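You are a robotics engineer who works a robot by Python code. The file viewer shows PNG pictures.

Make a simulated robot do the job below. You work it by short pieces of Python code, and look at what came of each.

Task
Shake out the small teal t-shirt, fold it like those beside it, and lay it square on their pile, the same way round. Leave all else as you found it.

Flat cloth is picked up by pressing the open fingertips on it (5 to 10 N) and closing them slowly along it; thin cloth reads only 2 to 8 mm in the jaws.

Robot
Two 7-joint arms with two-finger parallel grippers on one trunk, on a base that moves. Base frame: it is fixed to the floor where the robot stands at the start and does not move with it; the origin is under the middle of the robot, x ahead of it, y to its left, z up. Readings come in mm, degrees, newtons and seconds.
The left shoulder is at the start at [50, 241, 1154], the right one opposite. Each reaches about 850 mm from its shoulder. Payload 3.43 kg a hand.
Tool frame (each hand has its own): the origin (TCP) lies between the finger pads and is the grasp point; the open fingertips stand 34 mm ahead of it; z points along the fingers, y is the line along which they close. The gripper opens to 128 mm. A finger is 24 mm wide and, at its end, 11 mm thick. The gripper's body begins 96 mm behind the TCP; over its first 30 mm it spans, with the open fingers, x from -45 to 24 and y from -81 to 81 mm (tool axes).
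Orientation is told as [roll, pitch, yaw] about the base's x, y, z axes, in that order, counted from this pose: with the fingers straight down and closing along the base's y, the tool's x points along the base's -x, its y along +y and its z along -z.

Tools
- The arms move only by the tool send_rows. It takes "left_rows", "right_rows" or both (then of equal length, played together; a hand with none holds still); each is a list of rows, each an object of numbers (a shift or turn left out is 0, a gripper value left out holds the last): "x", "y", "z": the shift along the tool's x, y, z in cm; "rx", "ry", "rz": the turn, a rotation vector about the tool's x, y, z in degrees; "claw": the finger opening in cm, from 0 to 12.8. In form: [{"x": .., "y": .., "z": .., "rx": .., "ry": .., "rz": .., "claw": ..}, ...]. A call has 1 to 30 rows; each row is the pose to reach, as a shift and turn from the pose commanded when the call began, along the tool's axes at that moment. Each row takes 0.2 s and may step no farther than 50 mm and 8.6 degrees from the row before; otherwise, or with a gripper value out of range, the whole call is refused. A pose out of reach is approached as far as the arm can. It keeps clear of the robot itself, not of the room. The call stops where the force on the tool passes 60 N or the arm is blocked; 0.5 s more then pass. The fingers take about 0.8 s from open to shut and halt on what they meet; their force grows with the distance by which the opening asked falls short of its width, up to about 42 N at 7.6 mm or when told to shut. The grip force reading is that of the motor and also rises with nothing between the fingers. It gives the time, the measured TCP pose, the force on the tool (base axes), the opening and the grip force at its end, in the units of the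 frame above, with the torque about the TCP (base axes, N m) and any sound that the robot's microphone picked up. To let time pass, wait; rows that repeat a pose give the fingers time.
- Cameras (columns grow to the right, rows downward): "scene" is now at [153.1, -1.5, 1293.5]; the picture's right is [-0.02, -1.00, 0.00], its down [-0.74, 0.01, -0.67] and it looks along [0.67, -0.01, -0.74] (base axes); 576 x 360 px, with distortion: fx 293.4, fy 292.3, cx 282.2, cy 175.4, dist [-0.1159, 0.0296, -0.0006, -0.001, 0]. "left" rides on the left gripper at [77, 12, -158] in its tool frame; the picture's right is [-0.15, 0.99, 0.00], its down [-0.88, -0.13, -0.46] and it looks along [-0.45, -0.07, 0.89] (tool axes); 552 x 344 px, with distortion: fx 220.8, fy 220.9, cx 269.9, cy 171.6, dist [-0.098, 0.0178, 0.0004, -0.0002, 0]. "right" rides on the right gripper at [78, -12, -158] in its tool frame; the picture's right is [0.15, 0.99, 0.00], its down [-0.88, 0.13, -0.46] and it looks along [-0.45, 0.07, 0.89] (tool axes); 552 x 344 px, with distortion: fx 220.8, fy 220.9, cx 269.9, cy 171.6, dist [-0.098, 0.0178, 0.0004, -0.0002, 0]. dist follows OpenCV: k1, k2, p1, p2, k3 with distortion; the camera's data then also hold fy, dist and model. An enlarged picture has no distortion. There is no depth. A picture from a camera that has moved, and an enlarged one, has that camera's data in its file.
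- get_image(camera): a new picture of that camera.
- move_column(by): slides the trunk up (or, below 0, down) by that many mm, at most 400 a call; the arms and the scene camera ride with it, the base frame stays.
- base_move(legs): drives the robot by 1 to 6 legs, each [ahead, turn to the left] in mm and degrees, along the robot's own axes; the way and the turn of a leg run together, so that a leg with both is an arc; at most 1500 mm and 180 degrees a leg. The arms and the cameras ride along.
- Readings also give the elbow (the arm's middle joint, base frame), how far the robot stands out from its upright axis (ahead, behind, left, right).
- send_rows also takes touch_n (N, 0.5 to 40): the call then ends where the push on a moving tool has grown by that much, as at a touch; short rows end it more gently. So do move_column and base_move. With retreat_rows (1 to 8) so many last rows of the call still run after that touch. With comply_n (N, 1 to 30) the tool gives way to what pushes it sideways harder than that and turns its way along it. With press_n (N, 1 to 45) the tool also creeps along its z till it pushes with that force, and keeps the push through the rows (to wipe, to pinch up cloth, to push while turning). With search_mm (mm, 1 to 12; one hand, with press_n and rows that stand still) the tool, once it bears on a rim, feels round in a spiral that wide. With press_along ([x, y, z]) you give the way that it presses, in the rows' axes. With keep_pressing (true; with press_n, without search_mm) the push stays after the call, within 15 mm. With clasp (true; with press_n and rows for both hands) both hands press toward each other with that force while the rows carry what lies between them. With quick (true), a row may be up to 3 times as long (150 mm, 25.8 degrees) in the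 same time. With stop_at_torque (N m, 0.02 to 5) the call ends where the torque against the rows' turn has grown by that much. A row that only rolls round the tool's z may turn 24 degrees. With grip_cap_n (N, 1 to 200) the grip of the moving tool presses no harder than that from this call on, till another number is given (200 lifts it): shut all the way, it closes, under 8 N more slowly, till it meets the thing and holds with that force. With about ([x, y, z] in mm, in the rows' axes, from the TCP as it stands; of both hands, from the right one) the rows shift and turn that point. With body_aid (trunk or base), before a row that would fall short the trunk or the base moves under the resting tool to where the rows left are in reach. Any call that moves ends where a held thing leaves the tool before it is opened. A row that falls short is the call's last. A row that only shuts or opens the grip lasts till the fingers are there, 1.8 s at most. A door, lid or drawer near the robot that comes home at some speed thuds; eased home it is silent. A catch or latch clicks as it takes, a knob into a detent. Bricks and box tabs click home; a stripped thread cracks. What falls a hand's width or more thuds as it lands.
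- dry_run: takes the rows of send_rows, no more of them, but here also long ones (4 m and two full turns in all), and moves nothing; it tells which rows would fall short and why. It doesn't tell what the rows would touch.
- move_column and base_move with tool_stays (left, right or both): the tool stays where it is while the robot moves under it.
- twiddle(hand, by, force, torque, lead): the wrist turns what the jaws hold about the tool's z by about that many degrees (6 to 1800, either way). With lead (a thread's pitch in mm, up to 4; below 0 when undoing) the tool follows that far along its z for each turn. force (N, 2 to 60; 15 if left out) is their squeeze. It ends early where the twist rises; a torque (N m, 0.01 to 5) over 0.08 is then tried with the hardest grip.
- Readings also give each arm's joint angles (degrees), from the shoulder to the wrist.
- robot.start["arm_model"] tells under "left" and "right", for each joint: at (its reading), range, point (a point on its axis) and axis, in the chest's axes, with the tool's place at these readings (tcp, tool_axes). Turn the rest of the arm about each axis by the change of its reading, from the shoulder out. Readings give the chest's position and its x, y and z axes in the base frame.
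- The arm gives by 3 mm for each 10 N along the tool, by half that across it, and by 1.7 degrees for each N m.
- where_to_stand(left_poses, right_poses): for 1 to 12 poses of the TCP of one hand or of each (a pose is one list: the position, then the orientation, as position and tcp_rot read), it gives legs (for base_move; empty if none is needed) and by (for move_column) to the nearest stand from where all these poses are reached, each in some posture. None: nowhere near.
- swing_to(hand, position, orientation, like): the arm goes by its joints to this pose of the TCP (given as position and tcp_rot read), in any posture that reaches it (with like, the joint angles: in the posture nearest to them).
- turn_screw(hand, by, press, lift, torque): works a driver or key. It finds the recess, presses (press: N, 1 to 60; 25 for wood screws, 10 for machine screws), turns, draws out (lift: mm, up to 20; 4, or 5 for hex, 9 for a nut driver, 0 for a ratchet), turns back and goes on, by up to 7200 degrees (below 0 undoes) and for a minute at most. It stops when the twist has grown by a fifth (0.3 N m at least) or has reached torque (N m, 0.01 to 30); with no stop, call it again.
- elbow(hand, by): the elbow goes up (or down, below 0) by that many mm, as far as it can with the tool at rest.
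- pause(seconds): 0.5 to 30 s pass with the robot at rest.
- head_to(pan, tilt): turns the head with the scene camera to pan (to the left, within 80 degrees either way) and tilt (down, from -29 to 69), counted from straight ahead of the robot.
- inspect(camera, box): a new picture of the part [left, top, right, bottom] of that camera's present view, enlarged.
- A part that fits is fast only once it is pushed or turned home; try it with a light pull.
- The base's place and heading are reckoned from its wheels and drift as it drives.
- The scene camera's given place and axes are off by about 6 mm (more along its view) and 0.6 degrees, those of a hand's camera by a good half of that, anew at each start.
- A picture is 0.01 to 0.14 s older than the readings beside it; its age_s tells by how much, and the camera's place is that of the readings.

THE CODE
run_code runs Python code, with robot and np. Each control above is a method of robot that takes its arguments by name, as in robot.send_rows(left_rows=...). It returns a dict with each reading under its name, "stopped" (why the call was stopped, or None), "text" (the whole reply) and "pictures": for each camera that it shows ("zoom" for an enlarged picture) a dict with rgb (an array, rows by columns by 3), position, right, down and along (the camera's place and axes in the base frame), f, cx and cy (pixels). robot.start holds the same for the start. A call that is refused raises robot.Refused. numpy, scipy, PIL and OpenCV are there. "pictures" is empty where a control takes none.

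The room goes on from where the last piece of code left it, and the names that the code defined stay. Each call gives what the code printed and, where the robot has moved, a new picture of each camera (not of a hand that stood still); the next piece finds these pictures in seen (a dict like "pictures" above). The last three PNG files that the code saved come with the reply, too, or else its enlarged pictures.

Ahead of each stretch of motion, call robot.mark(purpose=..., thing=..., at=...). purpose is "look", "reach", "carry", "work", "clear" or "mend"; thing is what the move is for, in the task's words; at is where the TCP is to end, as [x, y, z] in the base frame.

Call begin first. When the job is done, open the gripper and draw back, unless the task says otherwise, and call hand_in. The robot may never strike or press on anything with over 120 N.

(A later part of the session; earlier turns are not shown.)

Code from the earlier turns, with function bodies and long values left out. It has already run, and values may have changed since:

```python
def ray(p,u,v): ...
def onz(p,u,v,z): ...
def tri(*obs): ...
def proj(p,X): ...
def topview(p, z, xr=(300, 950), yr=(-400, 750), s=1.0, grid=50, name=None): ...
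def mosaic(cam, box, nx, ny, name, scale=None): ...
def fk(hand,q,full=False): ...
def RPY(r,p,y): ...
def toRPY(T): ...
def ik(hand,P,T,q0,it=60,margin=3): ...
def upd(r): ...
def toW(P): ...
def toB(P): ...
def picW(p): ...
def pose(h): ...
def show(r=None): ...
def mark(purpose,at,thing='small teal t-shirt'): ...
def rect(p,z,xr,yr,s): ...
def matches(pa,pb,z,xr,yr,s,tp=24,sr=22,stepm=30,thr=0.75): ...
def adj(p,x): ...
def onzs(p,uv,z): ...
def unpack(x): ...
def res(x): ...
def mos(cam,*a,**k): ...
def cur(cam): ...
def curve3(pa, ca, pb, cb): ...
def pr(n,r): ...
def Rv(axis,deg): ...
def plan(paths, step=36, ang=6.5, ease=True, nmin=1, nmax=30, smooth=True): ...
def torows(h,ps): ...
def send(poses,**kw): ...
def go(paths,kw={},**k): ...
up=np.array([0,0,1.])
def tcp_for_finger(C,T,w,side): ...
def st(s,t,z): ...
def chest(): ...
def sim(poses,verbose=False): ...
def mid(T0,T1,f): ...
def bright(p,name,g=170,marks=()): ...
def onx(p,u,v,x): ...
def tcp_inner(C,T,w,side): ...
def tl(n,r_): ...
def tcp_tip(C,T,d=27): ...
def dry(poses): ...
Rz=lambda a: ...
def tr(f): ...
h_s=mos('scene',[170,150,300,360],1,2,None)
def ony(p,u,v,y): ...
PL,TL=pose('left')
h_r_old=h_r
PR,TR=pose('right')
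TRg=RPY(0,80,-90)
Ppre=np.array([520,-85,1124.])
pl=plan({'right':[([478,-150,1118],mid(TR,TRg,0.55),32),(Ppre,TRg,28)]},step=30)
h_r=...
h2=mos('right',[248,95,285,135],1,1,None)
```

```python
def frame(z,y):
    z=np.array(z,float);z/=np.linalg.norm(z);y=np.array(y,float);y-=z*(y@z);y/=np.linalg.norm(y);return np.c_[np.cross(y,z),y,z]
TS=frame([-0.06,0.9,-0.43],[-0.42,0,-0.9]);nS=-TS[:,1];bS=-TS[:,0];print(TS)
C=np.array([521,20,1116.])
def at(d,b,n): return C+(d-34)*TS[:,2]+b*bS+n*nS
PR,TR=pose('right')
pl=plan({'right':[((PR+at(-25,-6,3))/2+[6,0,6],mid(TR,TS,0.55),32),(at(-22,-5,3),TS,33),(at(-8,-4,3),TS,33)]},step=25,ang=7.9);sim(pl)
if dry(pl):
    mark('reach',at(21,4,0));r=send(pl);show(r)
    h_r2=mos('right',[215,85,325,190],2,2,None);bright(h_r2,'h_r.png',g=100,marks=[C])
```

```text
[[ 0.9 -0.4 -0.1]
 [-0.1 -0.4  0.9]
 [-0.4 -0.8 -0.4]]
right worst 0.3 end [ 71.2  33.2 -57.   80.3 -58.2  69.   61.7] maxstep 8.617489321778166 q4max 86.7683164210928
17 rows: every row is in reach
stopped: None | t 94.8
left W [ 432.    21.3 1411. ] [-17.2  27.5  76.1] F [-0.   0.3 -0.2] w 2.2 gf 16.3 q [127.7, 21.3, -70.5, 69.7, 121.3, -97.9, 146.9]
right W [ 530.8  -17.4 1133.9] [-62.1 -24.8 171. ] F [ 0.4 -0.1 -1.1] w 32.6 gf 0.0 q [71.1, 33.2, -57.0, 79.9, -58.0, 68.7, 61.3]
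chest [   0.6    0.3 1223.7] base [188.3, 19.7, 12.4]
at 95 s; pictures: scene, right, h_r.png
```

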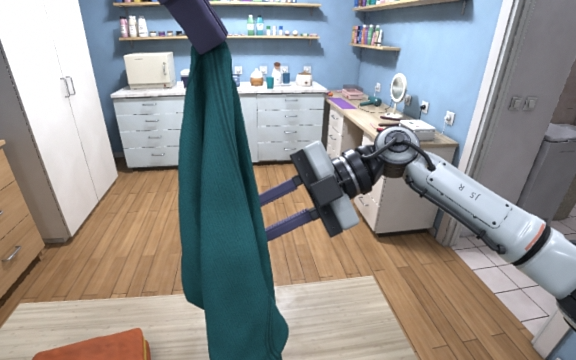

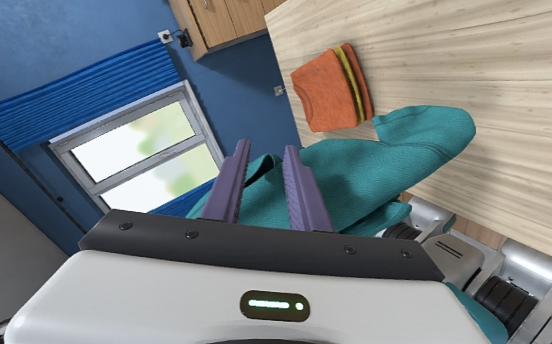

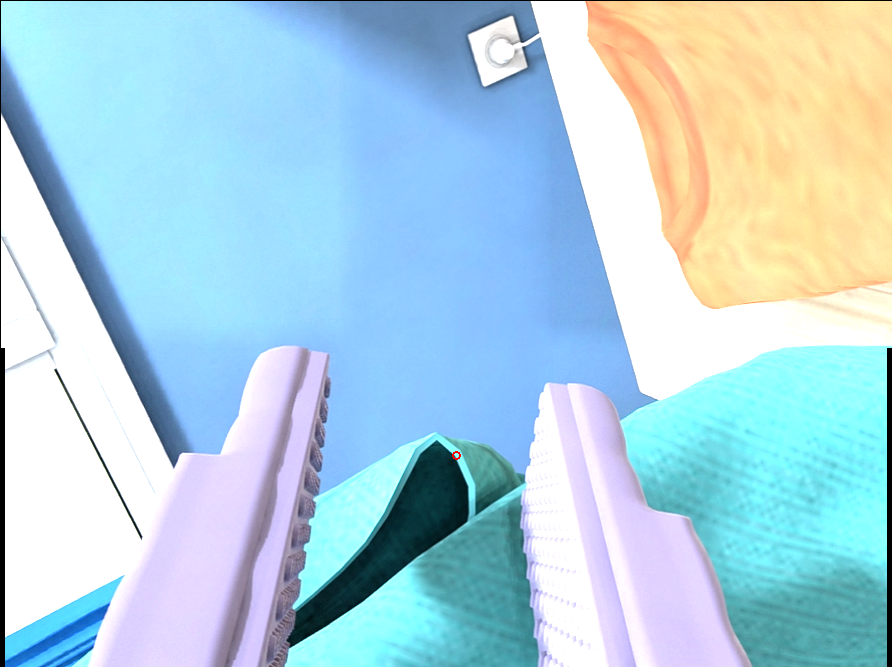

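```python
P,T=pose('right')
r_=tri((h_r,431,331),(h_r2,437,433),(h_r_old,371,440));tl('tip',r_)
for r_ in curve3(h_r,[(415,341),(390,341),(375,337)],h_r2,[(437,433),(460,455),(472,485),(470,520)]):tl('low',r_)
for r_ in curve3(h_r,[(428,318),(415,295),(390,250),(380,190)],h_r2,[(437,433),(415,450),(385,520),(350,565),(295,615)]):tl('up',r_)
h2=mos('right',[245,140,295,180],1,1,None);bright(h2,'h2.png',g=80)
```

```text
tip [ 523.1   24.2 1114.6] [1.6, 2.0, 2.0] tool [-4.7  2.  46.2]
low [ 517.6   14.8 1116.3] [0.5, 0.5] tool [-9.   6.9 37.3]
low [ 511.8   24.7 1111.9] [1.6, 1.6] tool [-13.7   9.   48.5]
low [ 507.9   31.9 1109.3] [1.8, 1.8] tool [-17.2   9.9  56.3]
up [ 520.6   31.9 1114.7] [0.0, 0.0] tool [-8.1 -0.1 53.2]
up [ 516.6   36.5 1118.6] [0.0, 0.0] tool [-14.   -3.2  56. ]
up [ 508.6   32.7 1131. ] [0.0, 0.0] tool [-25.9  -8.1  47.7]
up [ 504.3   29.9 1146.3] [0.1, 0.1] tool [-35.7 -17.5  39. ]
at 95 s; pictures: h2.png
```

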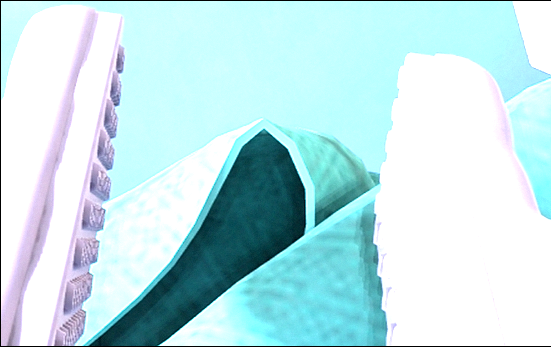

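```python
P,T=pose('right')
def tp(x,y,z): return P+T@np.array([x,y,z],float)
mark('reach',tp(-10,3,33))
r=send({'right':[(tp(0,0,12),T,33),(tp(-1,0,26),T,33),(tp(-2,1,33),T,31),(tp(-4,2,33),T,22),(tp(-7,3,33),T,13),(tp(-10,3,33),T,0),(tp(-10,3,33),T,0),(tp(-10,3,33),T,0),(tp(-10,3,33),T,0)]});show(r)
h2=mos('right',[235,115,305,195],1,2,None);bright(h2,'h2.png',g=100)
```

```text
stopped: None | t 96.7
left W [ 432.    21.3 1410.9] [-17.2  27.5  76.1] F [ 0.   0.2 -0.4] w 2.2 gf 15.9 q [127.7, 21.3, -70.5, 69.7, 121.3, -97.9, 146.9]
right W [ 519.5   12.9 1122.4] [-61.7 -24.7 170.9] F [0.4 0.8 0.7] w 1.6 gf 41.7 q [70.2, 31.2, -59.0, 83.2, -60.6, 64.3, 64.2]
chest [   0.7    0.3 1223.7] base [188.3, 19.7, 12.4]
at 98 s; pictures: scene, right, h2.png
```

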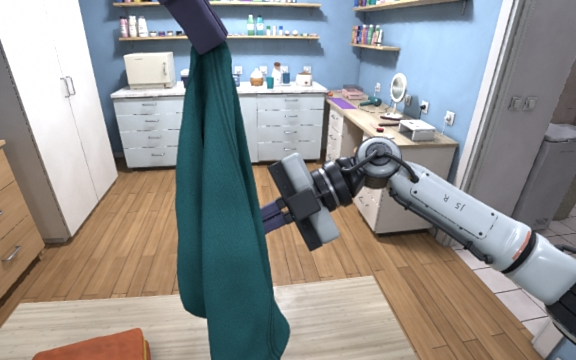

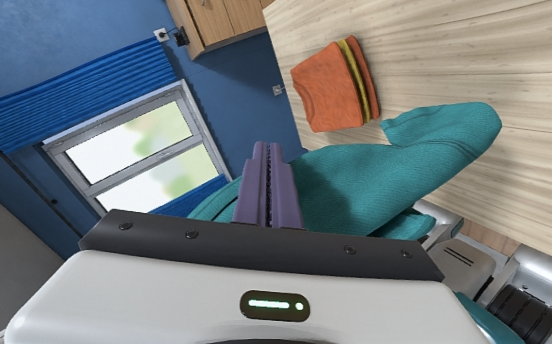

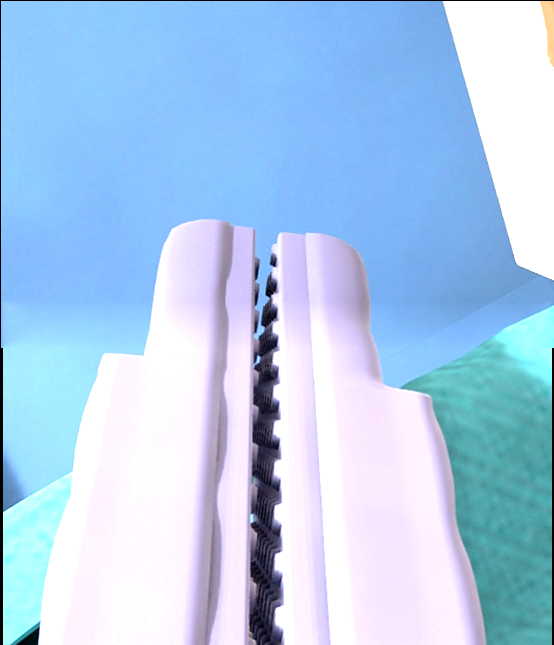

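```python
def grip(h,d=27): 
    P,T=pose(h);return P+d*T[:,2]
PR,TR=pose('right');PL,TL=pose('left')
mark('work',PR+[35,-30,30])
pl=plan({'right':[(PR+[35,-30,30],TR,0)]},step=25)
r=send(pl);show(r)
h2=mos('right',[200,110,330,230],2,2,None);bright(h2,'h2.png',g=120)
```

```text
stopped: None | t 99.1
left W [ 431.9   21.3 1411. ] [-17.3  27.4  76.1] F [-0.3 -0.  -0.5] w 2.2 gf 16.0 q [127.7, 21.3, -70.5, 69.7, 121.3, -97.9, 146.9]
right W [ 553.9  -16.8 1151.3] [-61.7 -24.7 170.9] F [ 0.4 -0.3 -0.3] w 1.6 gf 41.8 q [75.0, 29.3, -57.0, 71.6, -57.5, 72.5, 59.7]
chest [   0.6    0.3 1223.7] base [188.3, 19.7, 12.4]
at 101 s; pictures: scene, right, h2.png
```

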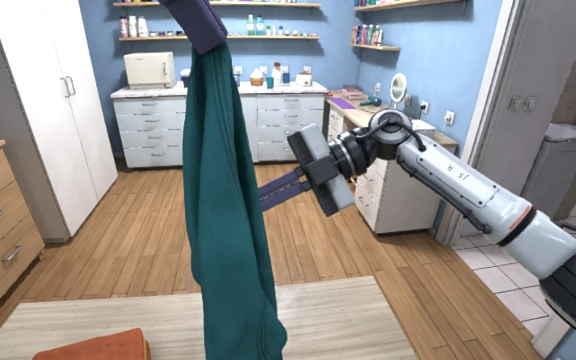

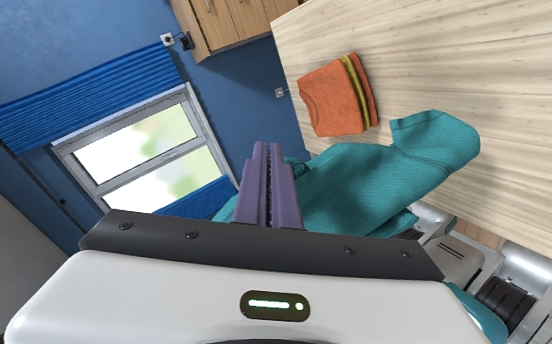

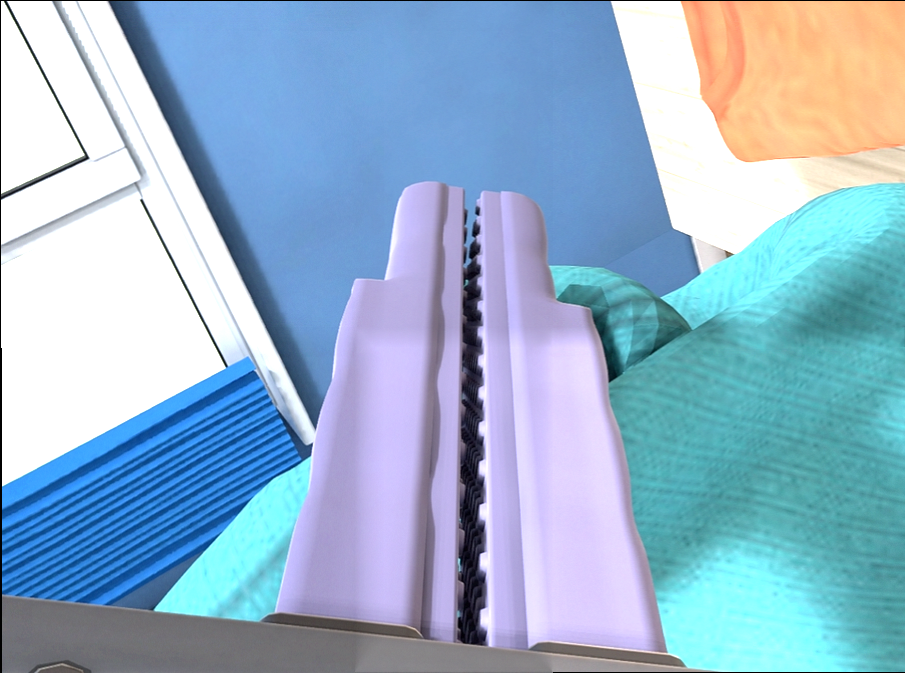

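```python
h2=mos('right',[245,130,320,200],2,2,None);bright(h2,'h2.png',g=120,marks=[[523,24,1114.6],[510.7,20,1133.6],[506,20,1144]])
h_l=mos('left',[200,110,360,215],2,1,None);bright(h_l,'h_l.png',g=130)
h_s=mos('scene',[235,160,315,230],1,1,None);bright(h_s,'h_s.png',g=130)
```

```text
at 101 s; pictures: h2.png, h_l.png, h_s.png
```

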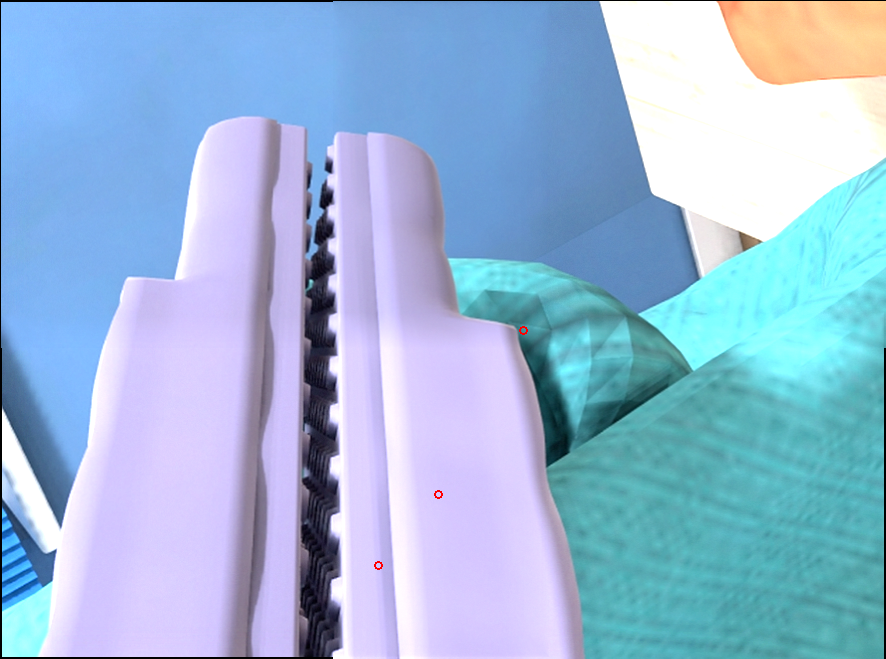

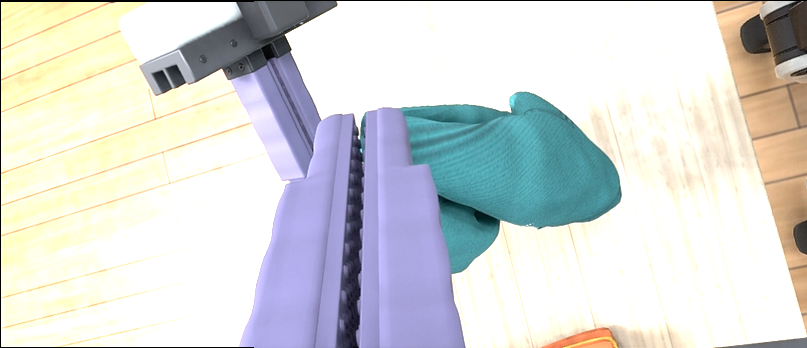

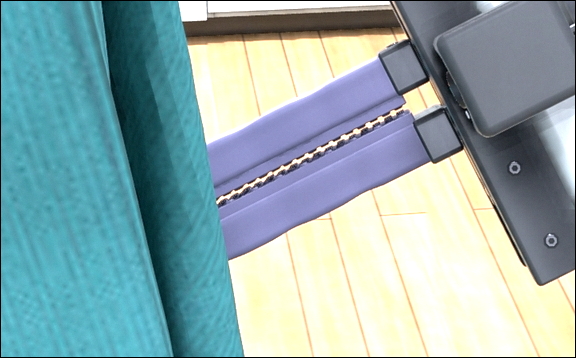

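```python
PR,TR=pose('right');PL,TL=pose('left');GL=grip('left');GR=grip('right')
TLs=RPY(0,-35,-55);TRs=RPY(0,-12,122)@np.eye(3)
TRs=frame([0.15,0.45,-0.88],[-0.85,-0.5,0]);print(toRPY(TRs))
TLs0=TLs@Rz(-140)
def tl_(f): return mid(TL,TLs0,f)@Rz(140*f)
gl=[[436,10,1378],[428,22,1362],[415,36,1345],[403,48,1332]];gr=[[565,-20,1165],[568,-75,1215],[556,-140,1275],[538,-187,1328]]
print([round(np.linalg.norm(np.array(a)-b)) for a,b in zip(gl,gr)],GL,GR)
fs=(0.3,0.55,0.8,1)
pl=plan({'left':[(tcp_tip(g,tl_(f)),tl_(f),0) for g,f in zip(gl,fs)],'right':[(tcp_tip(g,mid(TR,TRs,f)),mid(TR,TRs,f),0) for g,f in zip(gr,(0.15,0.45,0.75,1))]},ang=7.8)
sim(pl)
if dry(pl):
    mark('work',pl['right'][-1][0]);r=send(pl);show(r)
```

```text
[-21.  -19.5 120.5]
[251, 225, 236, 271] [ 436.8    7.9 1388.1] [ 552.4    7.5 1139.7]
left worst 0.3 end [114.   32.1 -54.   99.5 108.2 -99.3  25.1] maxstep 7.050449040136101 q4max 99.47895925691928
right worst 0.2 end [117.8  31.4 -69.3  53.3 -69.3 110.1 100.7] maxstep 4.032005855507208 q4max 71.89472573097463
19 rows: every row is in reach
stopped: None | t 105.5
left W [ 397.    59.8 1354.6] [  0.2 -35.1 -55.1] F [-0.6  0.7 -0.6] w 2.1 gf 15.2 q [114.1, 32.2, -54.5, 99.5, 108.2, -98.8, 24.7]
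right W [ 533.2 -200.1 1352.1] [-21.1 -19.6 120.6] F [-0.6  0.6  0.1] w 1.6 gf 41.7 q [117.6, 31.7, -68.9, 53.8, -69.3, 110.1, 100.7]
chest [   0.7    0.1 1223.8] base [188.3, 19.7, 12.4]
at 106 s; pictures: scene, right, left
```

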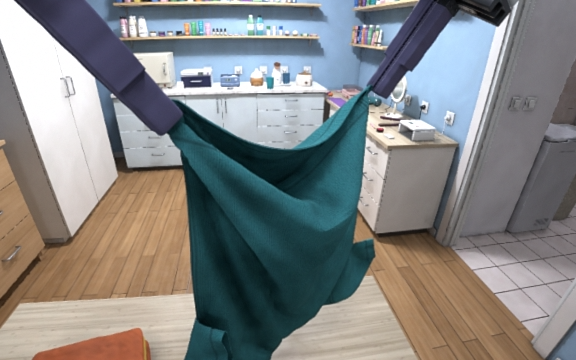

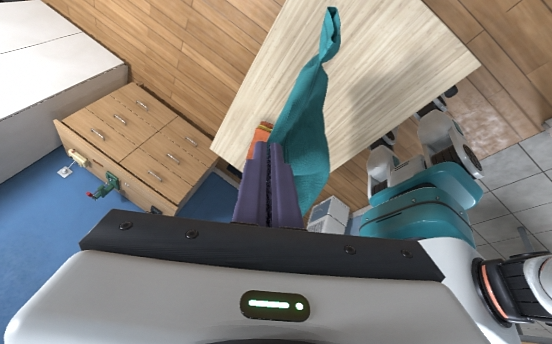

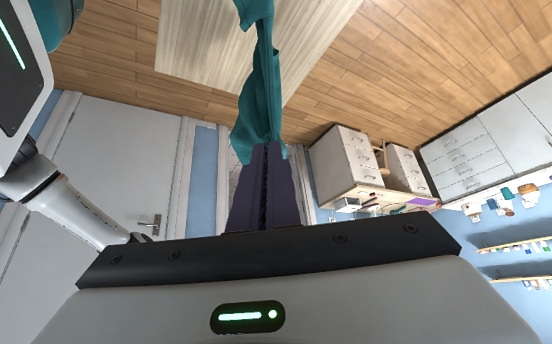

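```python
h_s=mos('scene',[150,65,400,360],3,3,None);bright(h_s,'h_s.png',g=110)
h2=mos('scene',[345,65,405,125],1,1,None);bright(h2,'h2.png',g=110)
h3=mos('scene',[140,85,220,165],1,1,None);bright(h3,'h3.png',g=110)
print(h_s['rgb'].shape,grip('left'),grip('right'))
```

```text
(1061, 1204, 3) [ 405.9   47.1 1332.5] [ 537.3 -187.8 1328.4]
at 108 s; pictures: h_s.png, h2.png, h3.png
```

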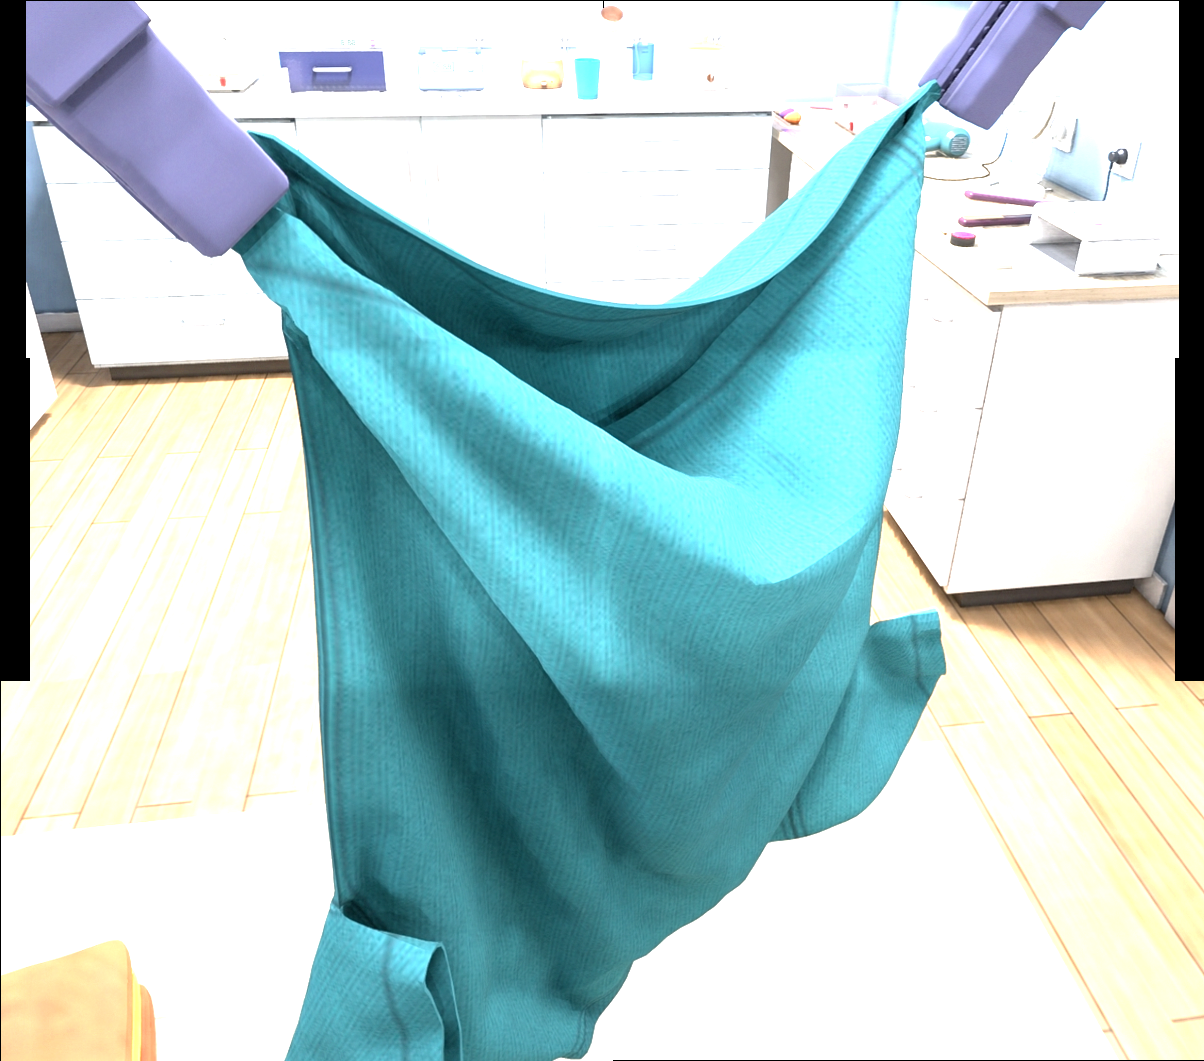

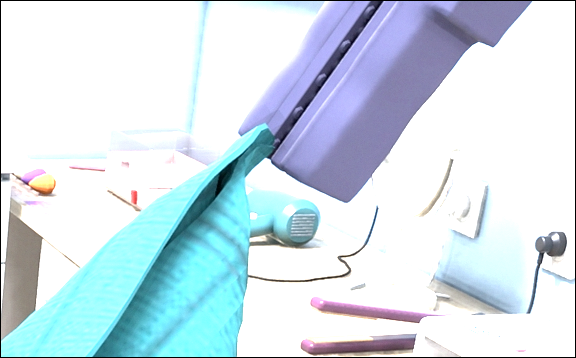

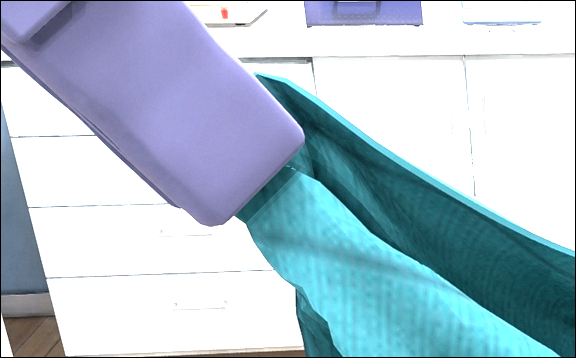

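```python
GL=grip('left');GR=grip('right');nn=np.cross(GR-GL,up);nn/=np.linalg.norm(nn)
def onpl(p,u,v,X0,n):
    o,d=ray(p,u,v);return o+d*((X0-o)@n)/(d@n)
pts=np.array([onpl(h_s,u,v,GL,nn) for u,v in[(250,132),(275,137),(360,198),(450,252),(550,292),(650,308),(740,295),(810,245),(870,165),(905,112),(938,88)]])
print(pts,np.linalg.norm(np.diff(pts,axis=0),axis=1).sum(),np.linalg.norm(pts[0]-pts[-1]))
print('armpit L',onpl(h_s,338,905,GL,nn),'seam',onpl(h_s,915,150,GL,nn),'R cuff',onpl(h_s,940,615,GL,nn),onpl(h_s,790,838,GL,nn))
PR,TR=pose('right');print(TR.T@(pts[-1]-PR));PL,TL=pose('left');print(TL.T@(pts[0]-PL))
g_l=mos('left',[215,0,310,175],1,2,None);bright(g_l,'g_l.png',g=120)
g_r=mos('right',[255,0,360,200],1,2,None);bright(g_r,'g_r.png',g=120)
```

```text
[[ 411.7   36.7 1343.3]
 [ 414.4   32.  1341.6]
 [ 423.3   16.  1324.7]
 [ 434.6   -4.2 1306.6]
 [ 449.7  -31.2 1288.7]
 [ 467.8  -63.6 1275.4]
 [ 486.7  -97.3 1271.4]
 [ 502.3 -125.3 1283.3]
 [ 515.4 -148.6 1307.9]
 [ 522.9 -162.  1324.8]
 [ 531.1 -176.7 1331.6]] 285.4429964270004 244.73799746495195
armpit L [ 406.6   45.8 1090.1] seam [ 527.1 -169.6 1310.3] R cuff [ 564.4 -236.3 1058.8] [ 517.  -151.5  960. ]
[-13.1   0.2  28.3]
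[-15.9  -1.2  25. ]
at 108 s; pictures: g_l.png, g_r.png
```

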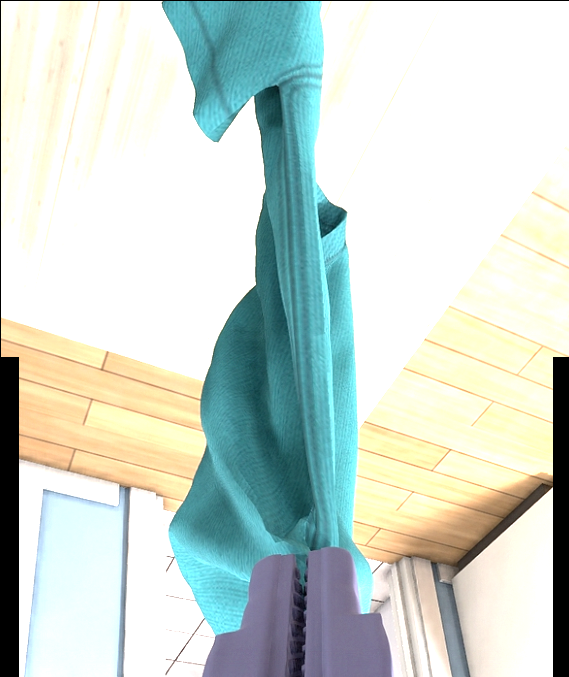

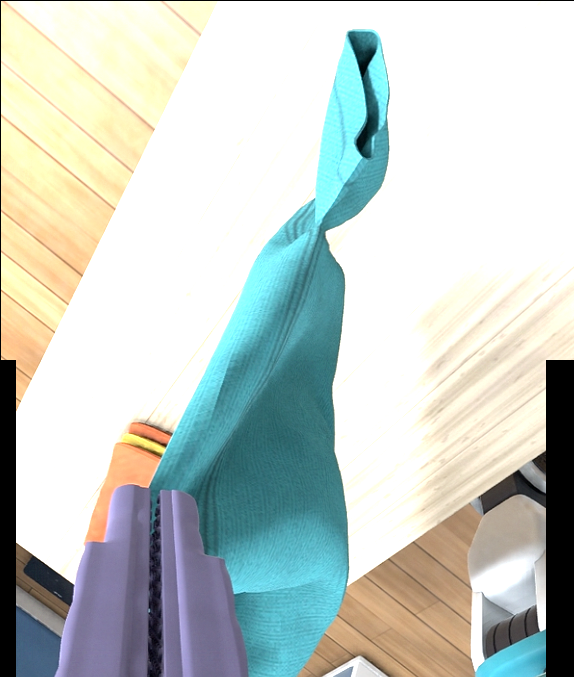

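```python
PR,TR=pose('right');PL,TL=pose('left')
e=(GR-GL);e[2]=0;e/=np.linalg.norm(e);n_=np.array([-e[1],e[0],0]);print(n_)
L0=PL-16*e-10*up;R0_=PR+6*e-10*up
dn=-80*up-25*n_
offs=[0*up,0*up,dn,dn,0*up,0*up,dn,dn,0*up,0*up,dn,dn,0.3*dn,0.3*dn]
pl={'left':[(L0+o,TL,0) for o in offs],'right':[(R0_+o,TR,0) for o in offs]}
sim(pl)
if dry(pl):
    mark('work',pl['right'][-1][0]);r=send(pl,quick=True);show(r)
```

```text
[0.9 0.5 0. ]
left worst 0.3 end [110.7  37.  -54.3 108.3 108.5 -96.1  27.3] maxstep 16.850366689585485 q4max 119.7099117565845
right worst 0.2 end [112.8  37.1 -67.5  63.  -69.5 107.3 102.8] maxstep 22.743191739522977 q4max 77.62929128329228
14 rows: every row is in reach
stopped: None | t 111.7
left W [ 380.9   66.7 1320.4] [ -0.1 -34.9 -55.1] F [-0.2 -0.9 -1.1] w 2.1 gf 15.8 q [110.8, 36.5, -54.4, 108.1, 108.6, -96.2, 27.7]
right W [ 534.3 -204.5 1317.2] [-20.9 -19.6 120.5] F [ 0.4  0.  -0.7] w 1.6 gf 42.2 q [113.4, 36.2, -68.9, 61.6, -69.0, 106.7, 102.2]
chest [   0.7    0.2 1223.2] base [188.3, 19.7, 12.4]
at 112 s; pictures: scene, right, left
```

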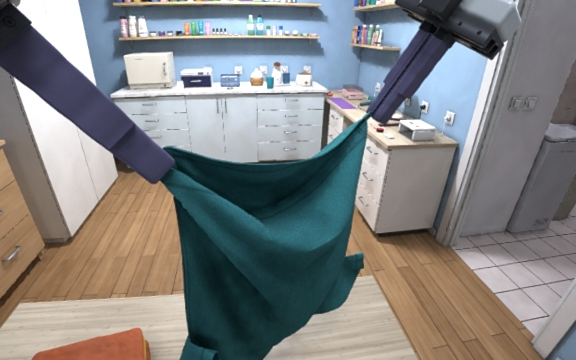

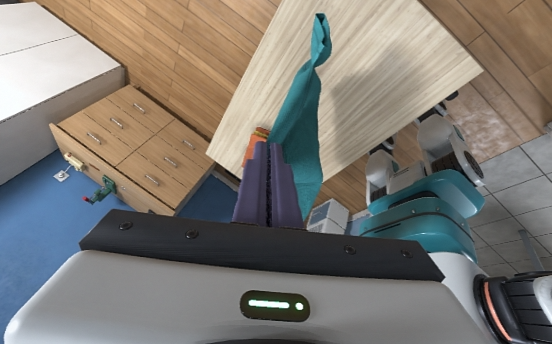

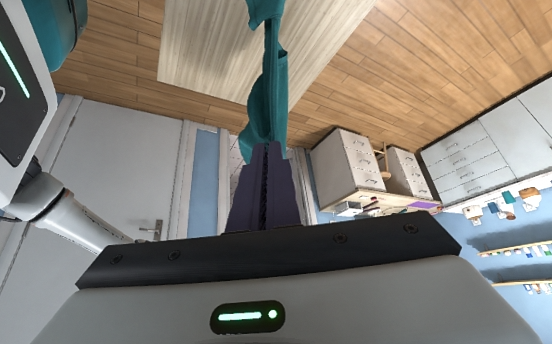

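```python
mark('look',pose('right')[0])
r=upd(robot.head_to(pan=-8,tilt=54));show(r)
h_s=mos('scene',[170,0,400,270],3,3,None);bright(h_s,'h_s.png',g=120)
print(np.linalg.norm(grip('left')-grip('right')))
```

```text
stopped: None | t 114.0
left W [ 380.8   67.  1320.1] [ -0.1 -34.9 -55. ] F [ 0.  -0.3  0.2] w 2.1 gf 15.8 q [110.7, 36.5, -54.4, 108.2, 108.5, -96.1, 27.7]
right W [ 534.3 -204.3 1317. ] [-20.9 -19.6 120.5] F [-0.4 -0.2 -0.6] w 1.6 gf 42.5 q [113.3, 36.2, -68.9, 61.7, -69.0, 106.6, 102.2]
chest [   0.7    0.3 1223.2] base [188.3, 19.7, 12.4]
287.83622595247675
at 119 s; pictures: scene, h_s.png
```

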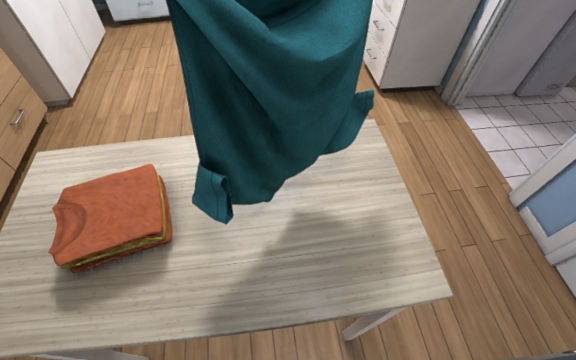

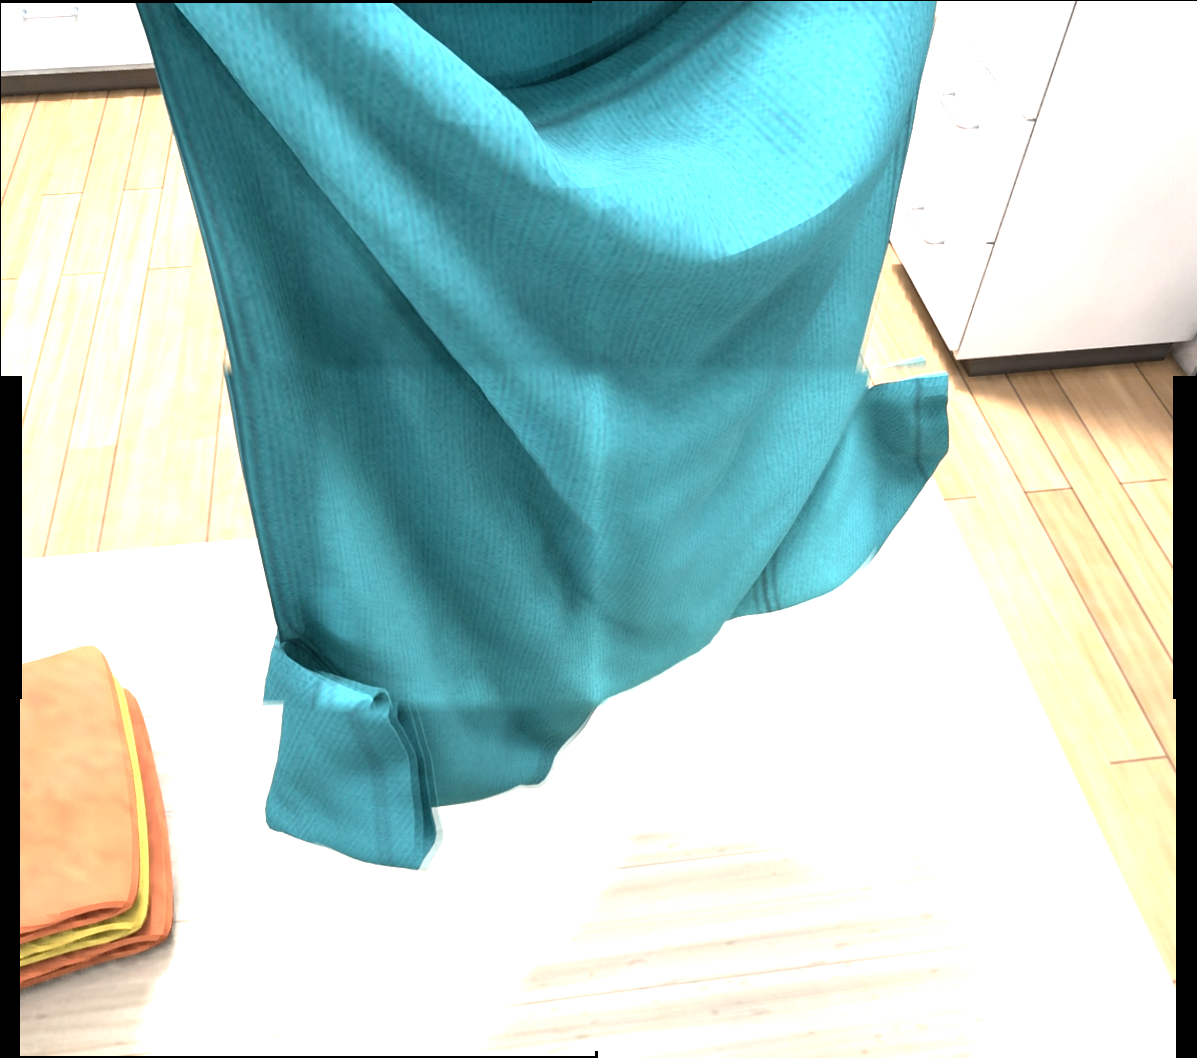

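```python
PR,TR=pose('right');PL,TL=pose('left');GL=grip('left');GR=grip('right');print(GL,GR)
D=290
def LR(c,th):
    e=np.array([np.cos(np.radians(th)),np.sin(np.radians(th)),0]);return np.array(c)-e*D/2,np.array(c)+e*D/2
TL1=frame([0.15,-0.72,-0.68],[0.35,0.65,-0.6]);TL2=frame([0.05,-0.75,-0.66],[0.1,0.66,-0.75]);TL3=frame([0,-0.62,-0.78],[0,0.78,-0.62]);TL4=frame([-0.05,-0.42,-0.9],[0,0.9,-0.42])
TR1=RPY(0,38,172);TR2=RPY(0,35,180);TR3=RPY(0,42,200);TR4=RPY(0,45,208)
LAY=[((465,-215,1275),-32,mid(TL,TL1,0.6),mid(TR,TR1,0.55)),
     ((465,-365,1250),-5,TL1,TR1),
     ((465,-398,1150),0,TL2,TR2),
     ((465,-385,990),0,TL2,TR2),
     ((465,-270,885),0,TL2,TR2),
     ((465,-100,850),0,TL3,mid(TR2,TR3,0.6)),
     ((465,50,830),0,mid(TL3,TL4,0.7),TR3),
     ((465,122,812),0,TL4,TR4)]
def laypaths(LAY):
    L=[];R=[]
    for c,th,Tl,Tr in LAY:
        a,b=LR(c,th);L.append((tcp_tip(a,Tl),Tl,0));R.append((tcp_tip(b,Tr),Tr,0))
    return {'left':L,'right':R}
pa=laypaths(LAY)
pl=plan(pa,step=38);sim(pl);print(len(pl['left']))
print(robot.dry_run(left_rows=torows('left',pl['left'][1::2]+pl['left'][-1:]),right_rows=torows('right',pl['right'][1::2]+pl['right'][-1:]))['text'])
print([round(np.linalg.norm(a[0]+27*a[1][:,2]-b[0]-27*b[1][:,2])) for a,b in zip(pl['left'],pl['right'])])
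```

```text
[ 389.6   54.3 1298. ] [ 538.4 -192.1 1293.2]
left worst 18.6 end [  88.1   52.5 -125.   121.9   82.1  -37.5   65.4] maxstep 22.73371877061848 q4max 122.5257747428307
right worst 0.4 end [  65.7    1.2  -98.5   66.8 -152.1   45.1   65.8] maxstep 7.37413857267633 q4max 99.03103946276477
35
left hand would fall short: row 7, 8, 9, 10 (row 7: the arm would meet the robot's body; short by 62.0 mm and 10.0 degrees; another posture of the arm reaches the last pose; with body_aid the robot looks for a place from which the rows are in reach)
[288, 289, 290, 291, 291, 291, 290, 288, 286, 286, 287, 289, 290, 290, 290, 290, 290, 290, 290, 290, 290, 290, 290, 290, 290, 290, 290, 290, 290, 290, 290, 290, 290, 290, 290]
at 121 s; pictures: scene
```

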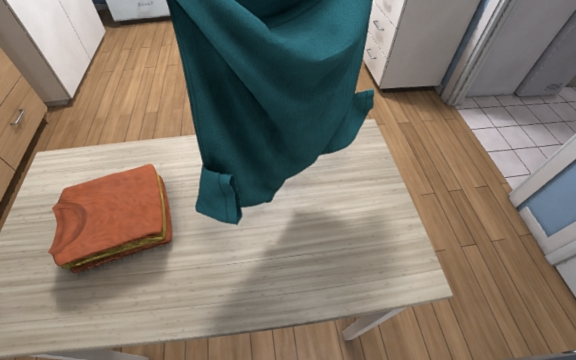

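```python
def drylong(pl,k=2):
    a={h+'_rows':torows(h,p[k-1::k]+p[-1:]) for h,p in pl.items()}
    return robot.dry_run(**a)['text']
for name,zL,yy,th,xc in(('a',[0.05,-0.88,-0.47],-385,-5,470),('b',[0.15,-0.9,-0.4],-385,-5,470),('c',[-0.1,-0.9,-0.42],-385,-5,470),('d',[0.05,-0.92,-0.38],-385,-10,475),('e',[0.2,-0.92,-0.33],-380,-8,475)):
    TL2=frame(zL,[0.1,0.45,-0.88]);TL1=frame(np.array(zL)+[0.08,0,-0.08],[0.35,0.5,-0.75]);TL25=mid(TL2,TL3,0.45)
    LAY=[((465,-215,1275),-32,mid(TL,TL1,0.6),mid(TR,TR1,0.55)),
     ((xc,yy+15,1250),th-4,TL1,TR1),
     ((xc,yy-8,1160),th,TL2,TR2),
     ((xc,yy+8,1030),th*0.7,TL2,TR2),
     ((467,-265,905),0,TL25,TR2),
     ((465,-100,852),0,TL3,mid(TR2,TR3,0.6)),
     ((465,50,830),0,mid(TL3,TL4,0.7),TR3),
     ((465,122,812),0,TL4,TR4)]
    pl=plan(laypaths(LAY),step=38);print(name,len(pl['left']));sim({'left':pl['left']});print(drylong(pl))
```

```text
a 34
left worst 0.0 end [  90.5   51.4 -127.9  121.8   82.9  -35.7   65.7] maxstep 7.247297894682646 q4max 122.51132611320203
every row is in reach
b 34
left worst 0.1 end [ 101.2   44.2 -141.9  121.8   86.7  -25.3   67.6] maxstep 8.512158704538066 q4max 122.52497367379395
every row is in reach
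c 34
left worst 0.4 end [  78.7   55.6 -113.6  121.9   79.9  -44.    63.8] maxstep 6.3361377390953635 q4max 122.50809332010466
every row is in reach
d 34
left worst 0.5 end [  85.3   53.6 -121.6  121.9   81.4  -39.6   64.9] maxstep 6.8199359441341585 q4max 122.50953550191437
every row is in reach
e 34
left worst 0.2 end [ 103.4   42.  -145.   121.8   87.8  -22.5   67.9] maxstep 8.92287105531912 q4max 122.53578238456306
every row is in reach
at 121 s; pictures: scene
```

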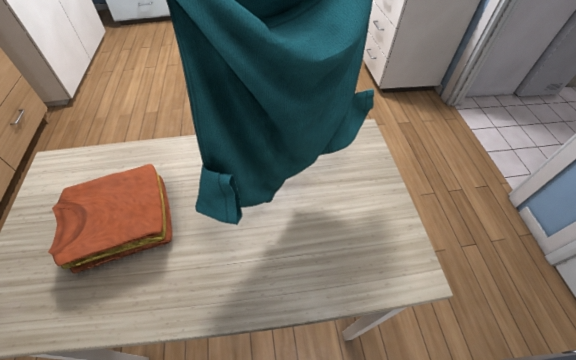

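```python
zL=[0.05,-0.88,-0.47];yy=-385;th=-5;xc=470
TL2=frame(zL,[0.1,0.45,-0.88]);TL1=frame(np.array(zL)+[0.08,0,-0.08],[0.35,0.5,-0.75]);TL25=mid(TL2,TL3,0.45)
LAY=[((465,-215,1275),-32,mid(TL,TL1,0.6),mid(TR,TR1,0.55)),
     ((xc,yy+15,1255),th-4,TL1,TR1),
     ((xc,yy-10,1170),th,TL2,TR2),
     ((xc,yy+8,1030),th*0.7,TL2,TR2),
     ((467,-265,905),0,TL25,TR2),
     ((465,-100,852),0,TL3,mid(TR2,TR3,0.6)),
     ((465,50,830),0,mid(TL3,TL4,0.7),TR3),
     ((465,122,812),0,TL4,TR4)]
pl=plan(laypaths(LAY[:4]),step=30)
if dry(pl):
    mark('work',pl['right'][-1][0]);r=send(pl);show(r)
```

```text
23 rows: every row is in reach
stopped: None | t 125.8
left W [ 326.4 -340.6 1040.6] [-61.7  -6.5  -0.2] F [-0.2 -0.3 -0.5] w 2.1 gf 15.7 q [76.8, -10.5, -91.7, 88.8, 55.0, -31.2, 107.7]
right W [ 593.6 -388.6 1054.1] [ -0.2  35.  179.5] F [ 0.2 -0.2  0.2] w 1.6 gf 42.3 q [91.6, 67.4, -87.8, 97.2, -107.4, 63.6, 34.0]
chest [   0.6    0.3 1223.2] base [188.3, 19.7, 12.4]
at 126 s; pictures: scene, right, left
```

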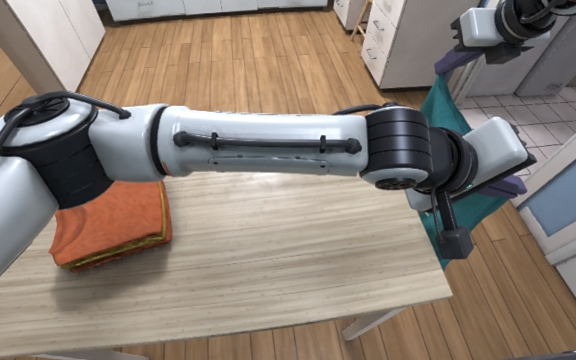

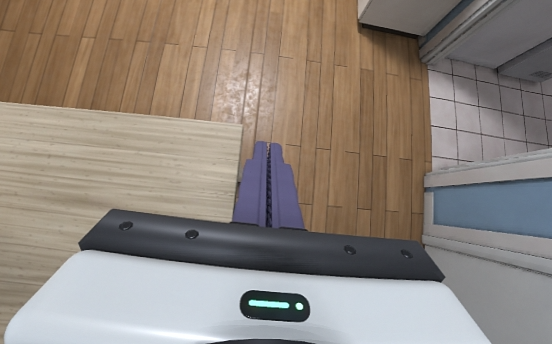

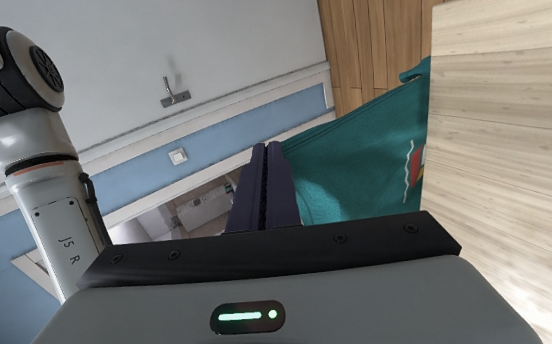

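```python
pl=plan(laypaths(LAY[4:]),step=27)
if dry(pl):
    mark('work',pl['right'][-1][0]);r=send(pl);show(r)
    v=cur('scene');topview(v,802,(200,760),(-400,300),1.4,name='t1.png')
```

```text
23 rows: every row is in reach
stopped: None | t 135.1
left W [319.2 133.4 840.1] [-25.3   2.5  -1.1] F [ 0.5 -0.6  2.7] w 2.2 gf 15.7 q [86.2, 53.7, -122.8, 122.5, 81.2, -38.8, 65.5]
right W [590.7 111.1 835.7] [   0.4   45.8 -151.3] F [ 0.3 -2.1  8.5] w 1.6 gf 42.2 q [66.3, 1.9, -99.3, 68.2, -153.0, 45.1, 66.9]
chest [   0.1   -0.2 1224.3] base [188.3, 19.7, 12.4]
at 135 s; pictures: scene, right, left, t1.png
```

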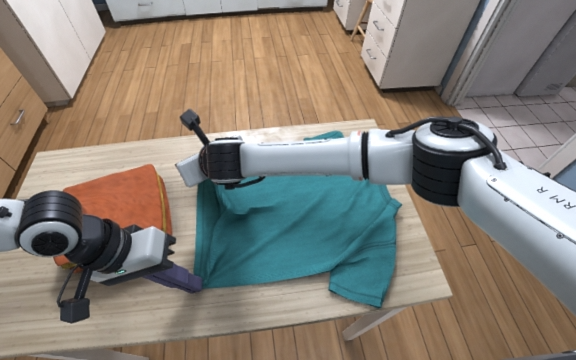

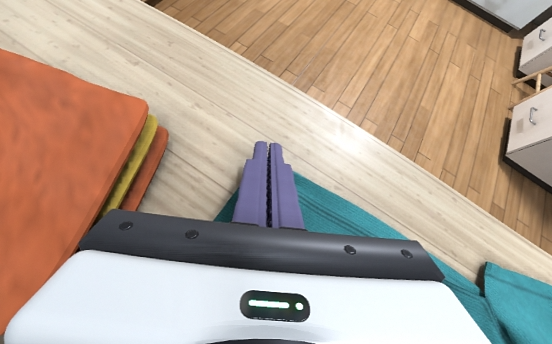

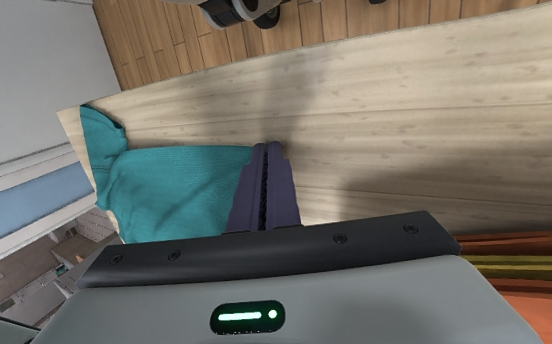

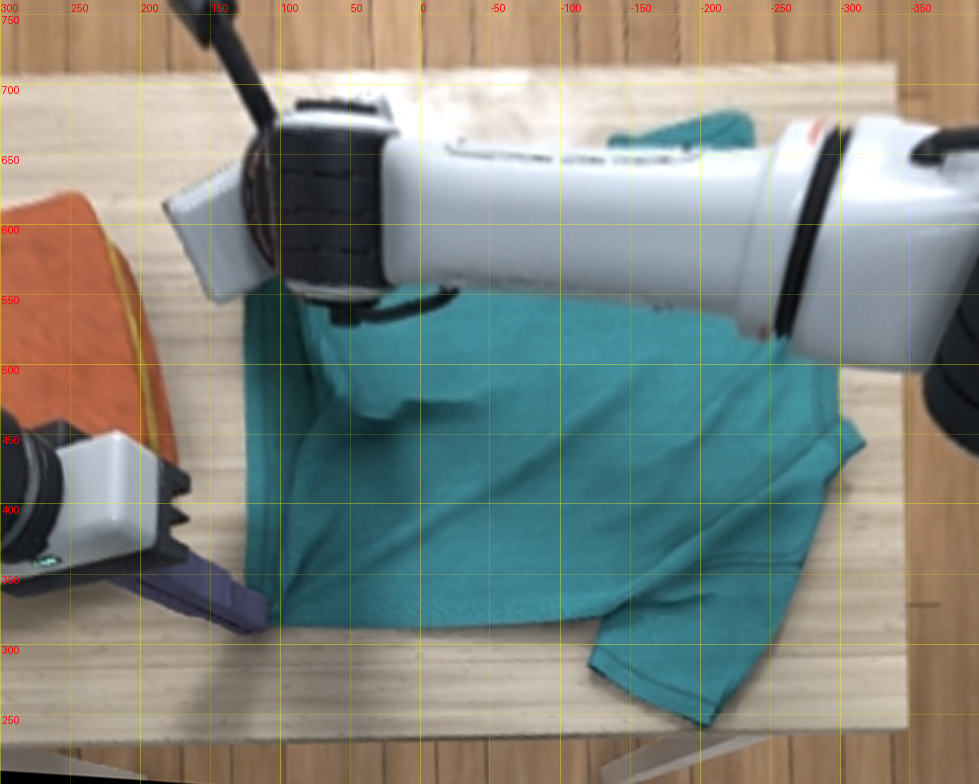

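```python
v_s=mos('scene',[180,120,420,320],3,3,None);bright(v_s,'v_s.png',g=170)
v_r=mos('right',[200,130,552,344],3,2,None);bright(v_r,'v_r.png',g=170)
v_l=mos('left',[60,90,300,260],2,2,None);bright(v_l,'v_l.png',g=170)
```

```text
at 135 s; pictures: v_s.png, v_r.png, v_l.png
```

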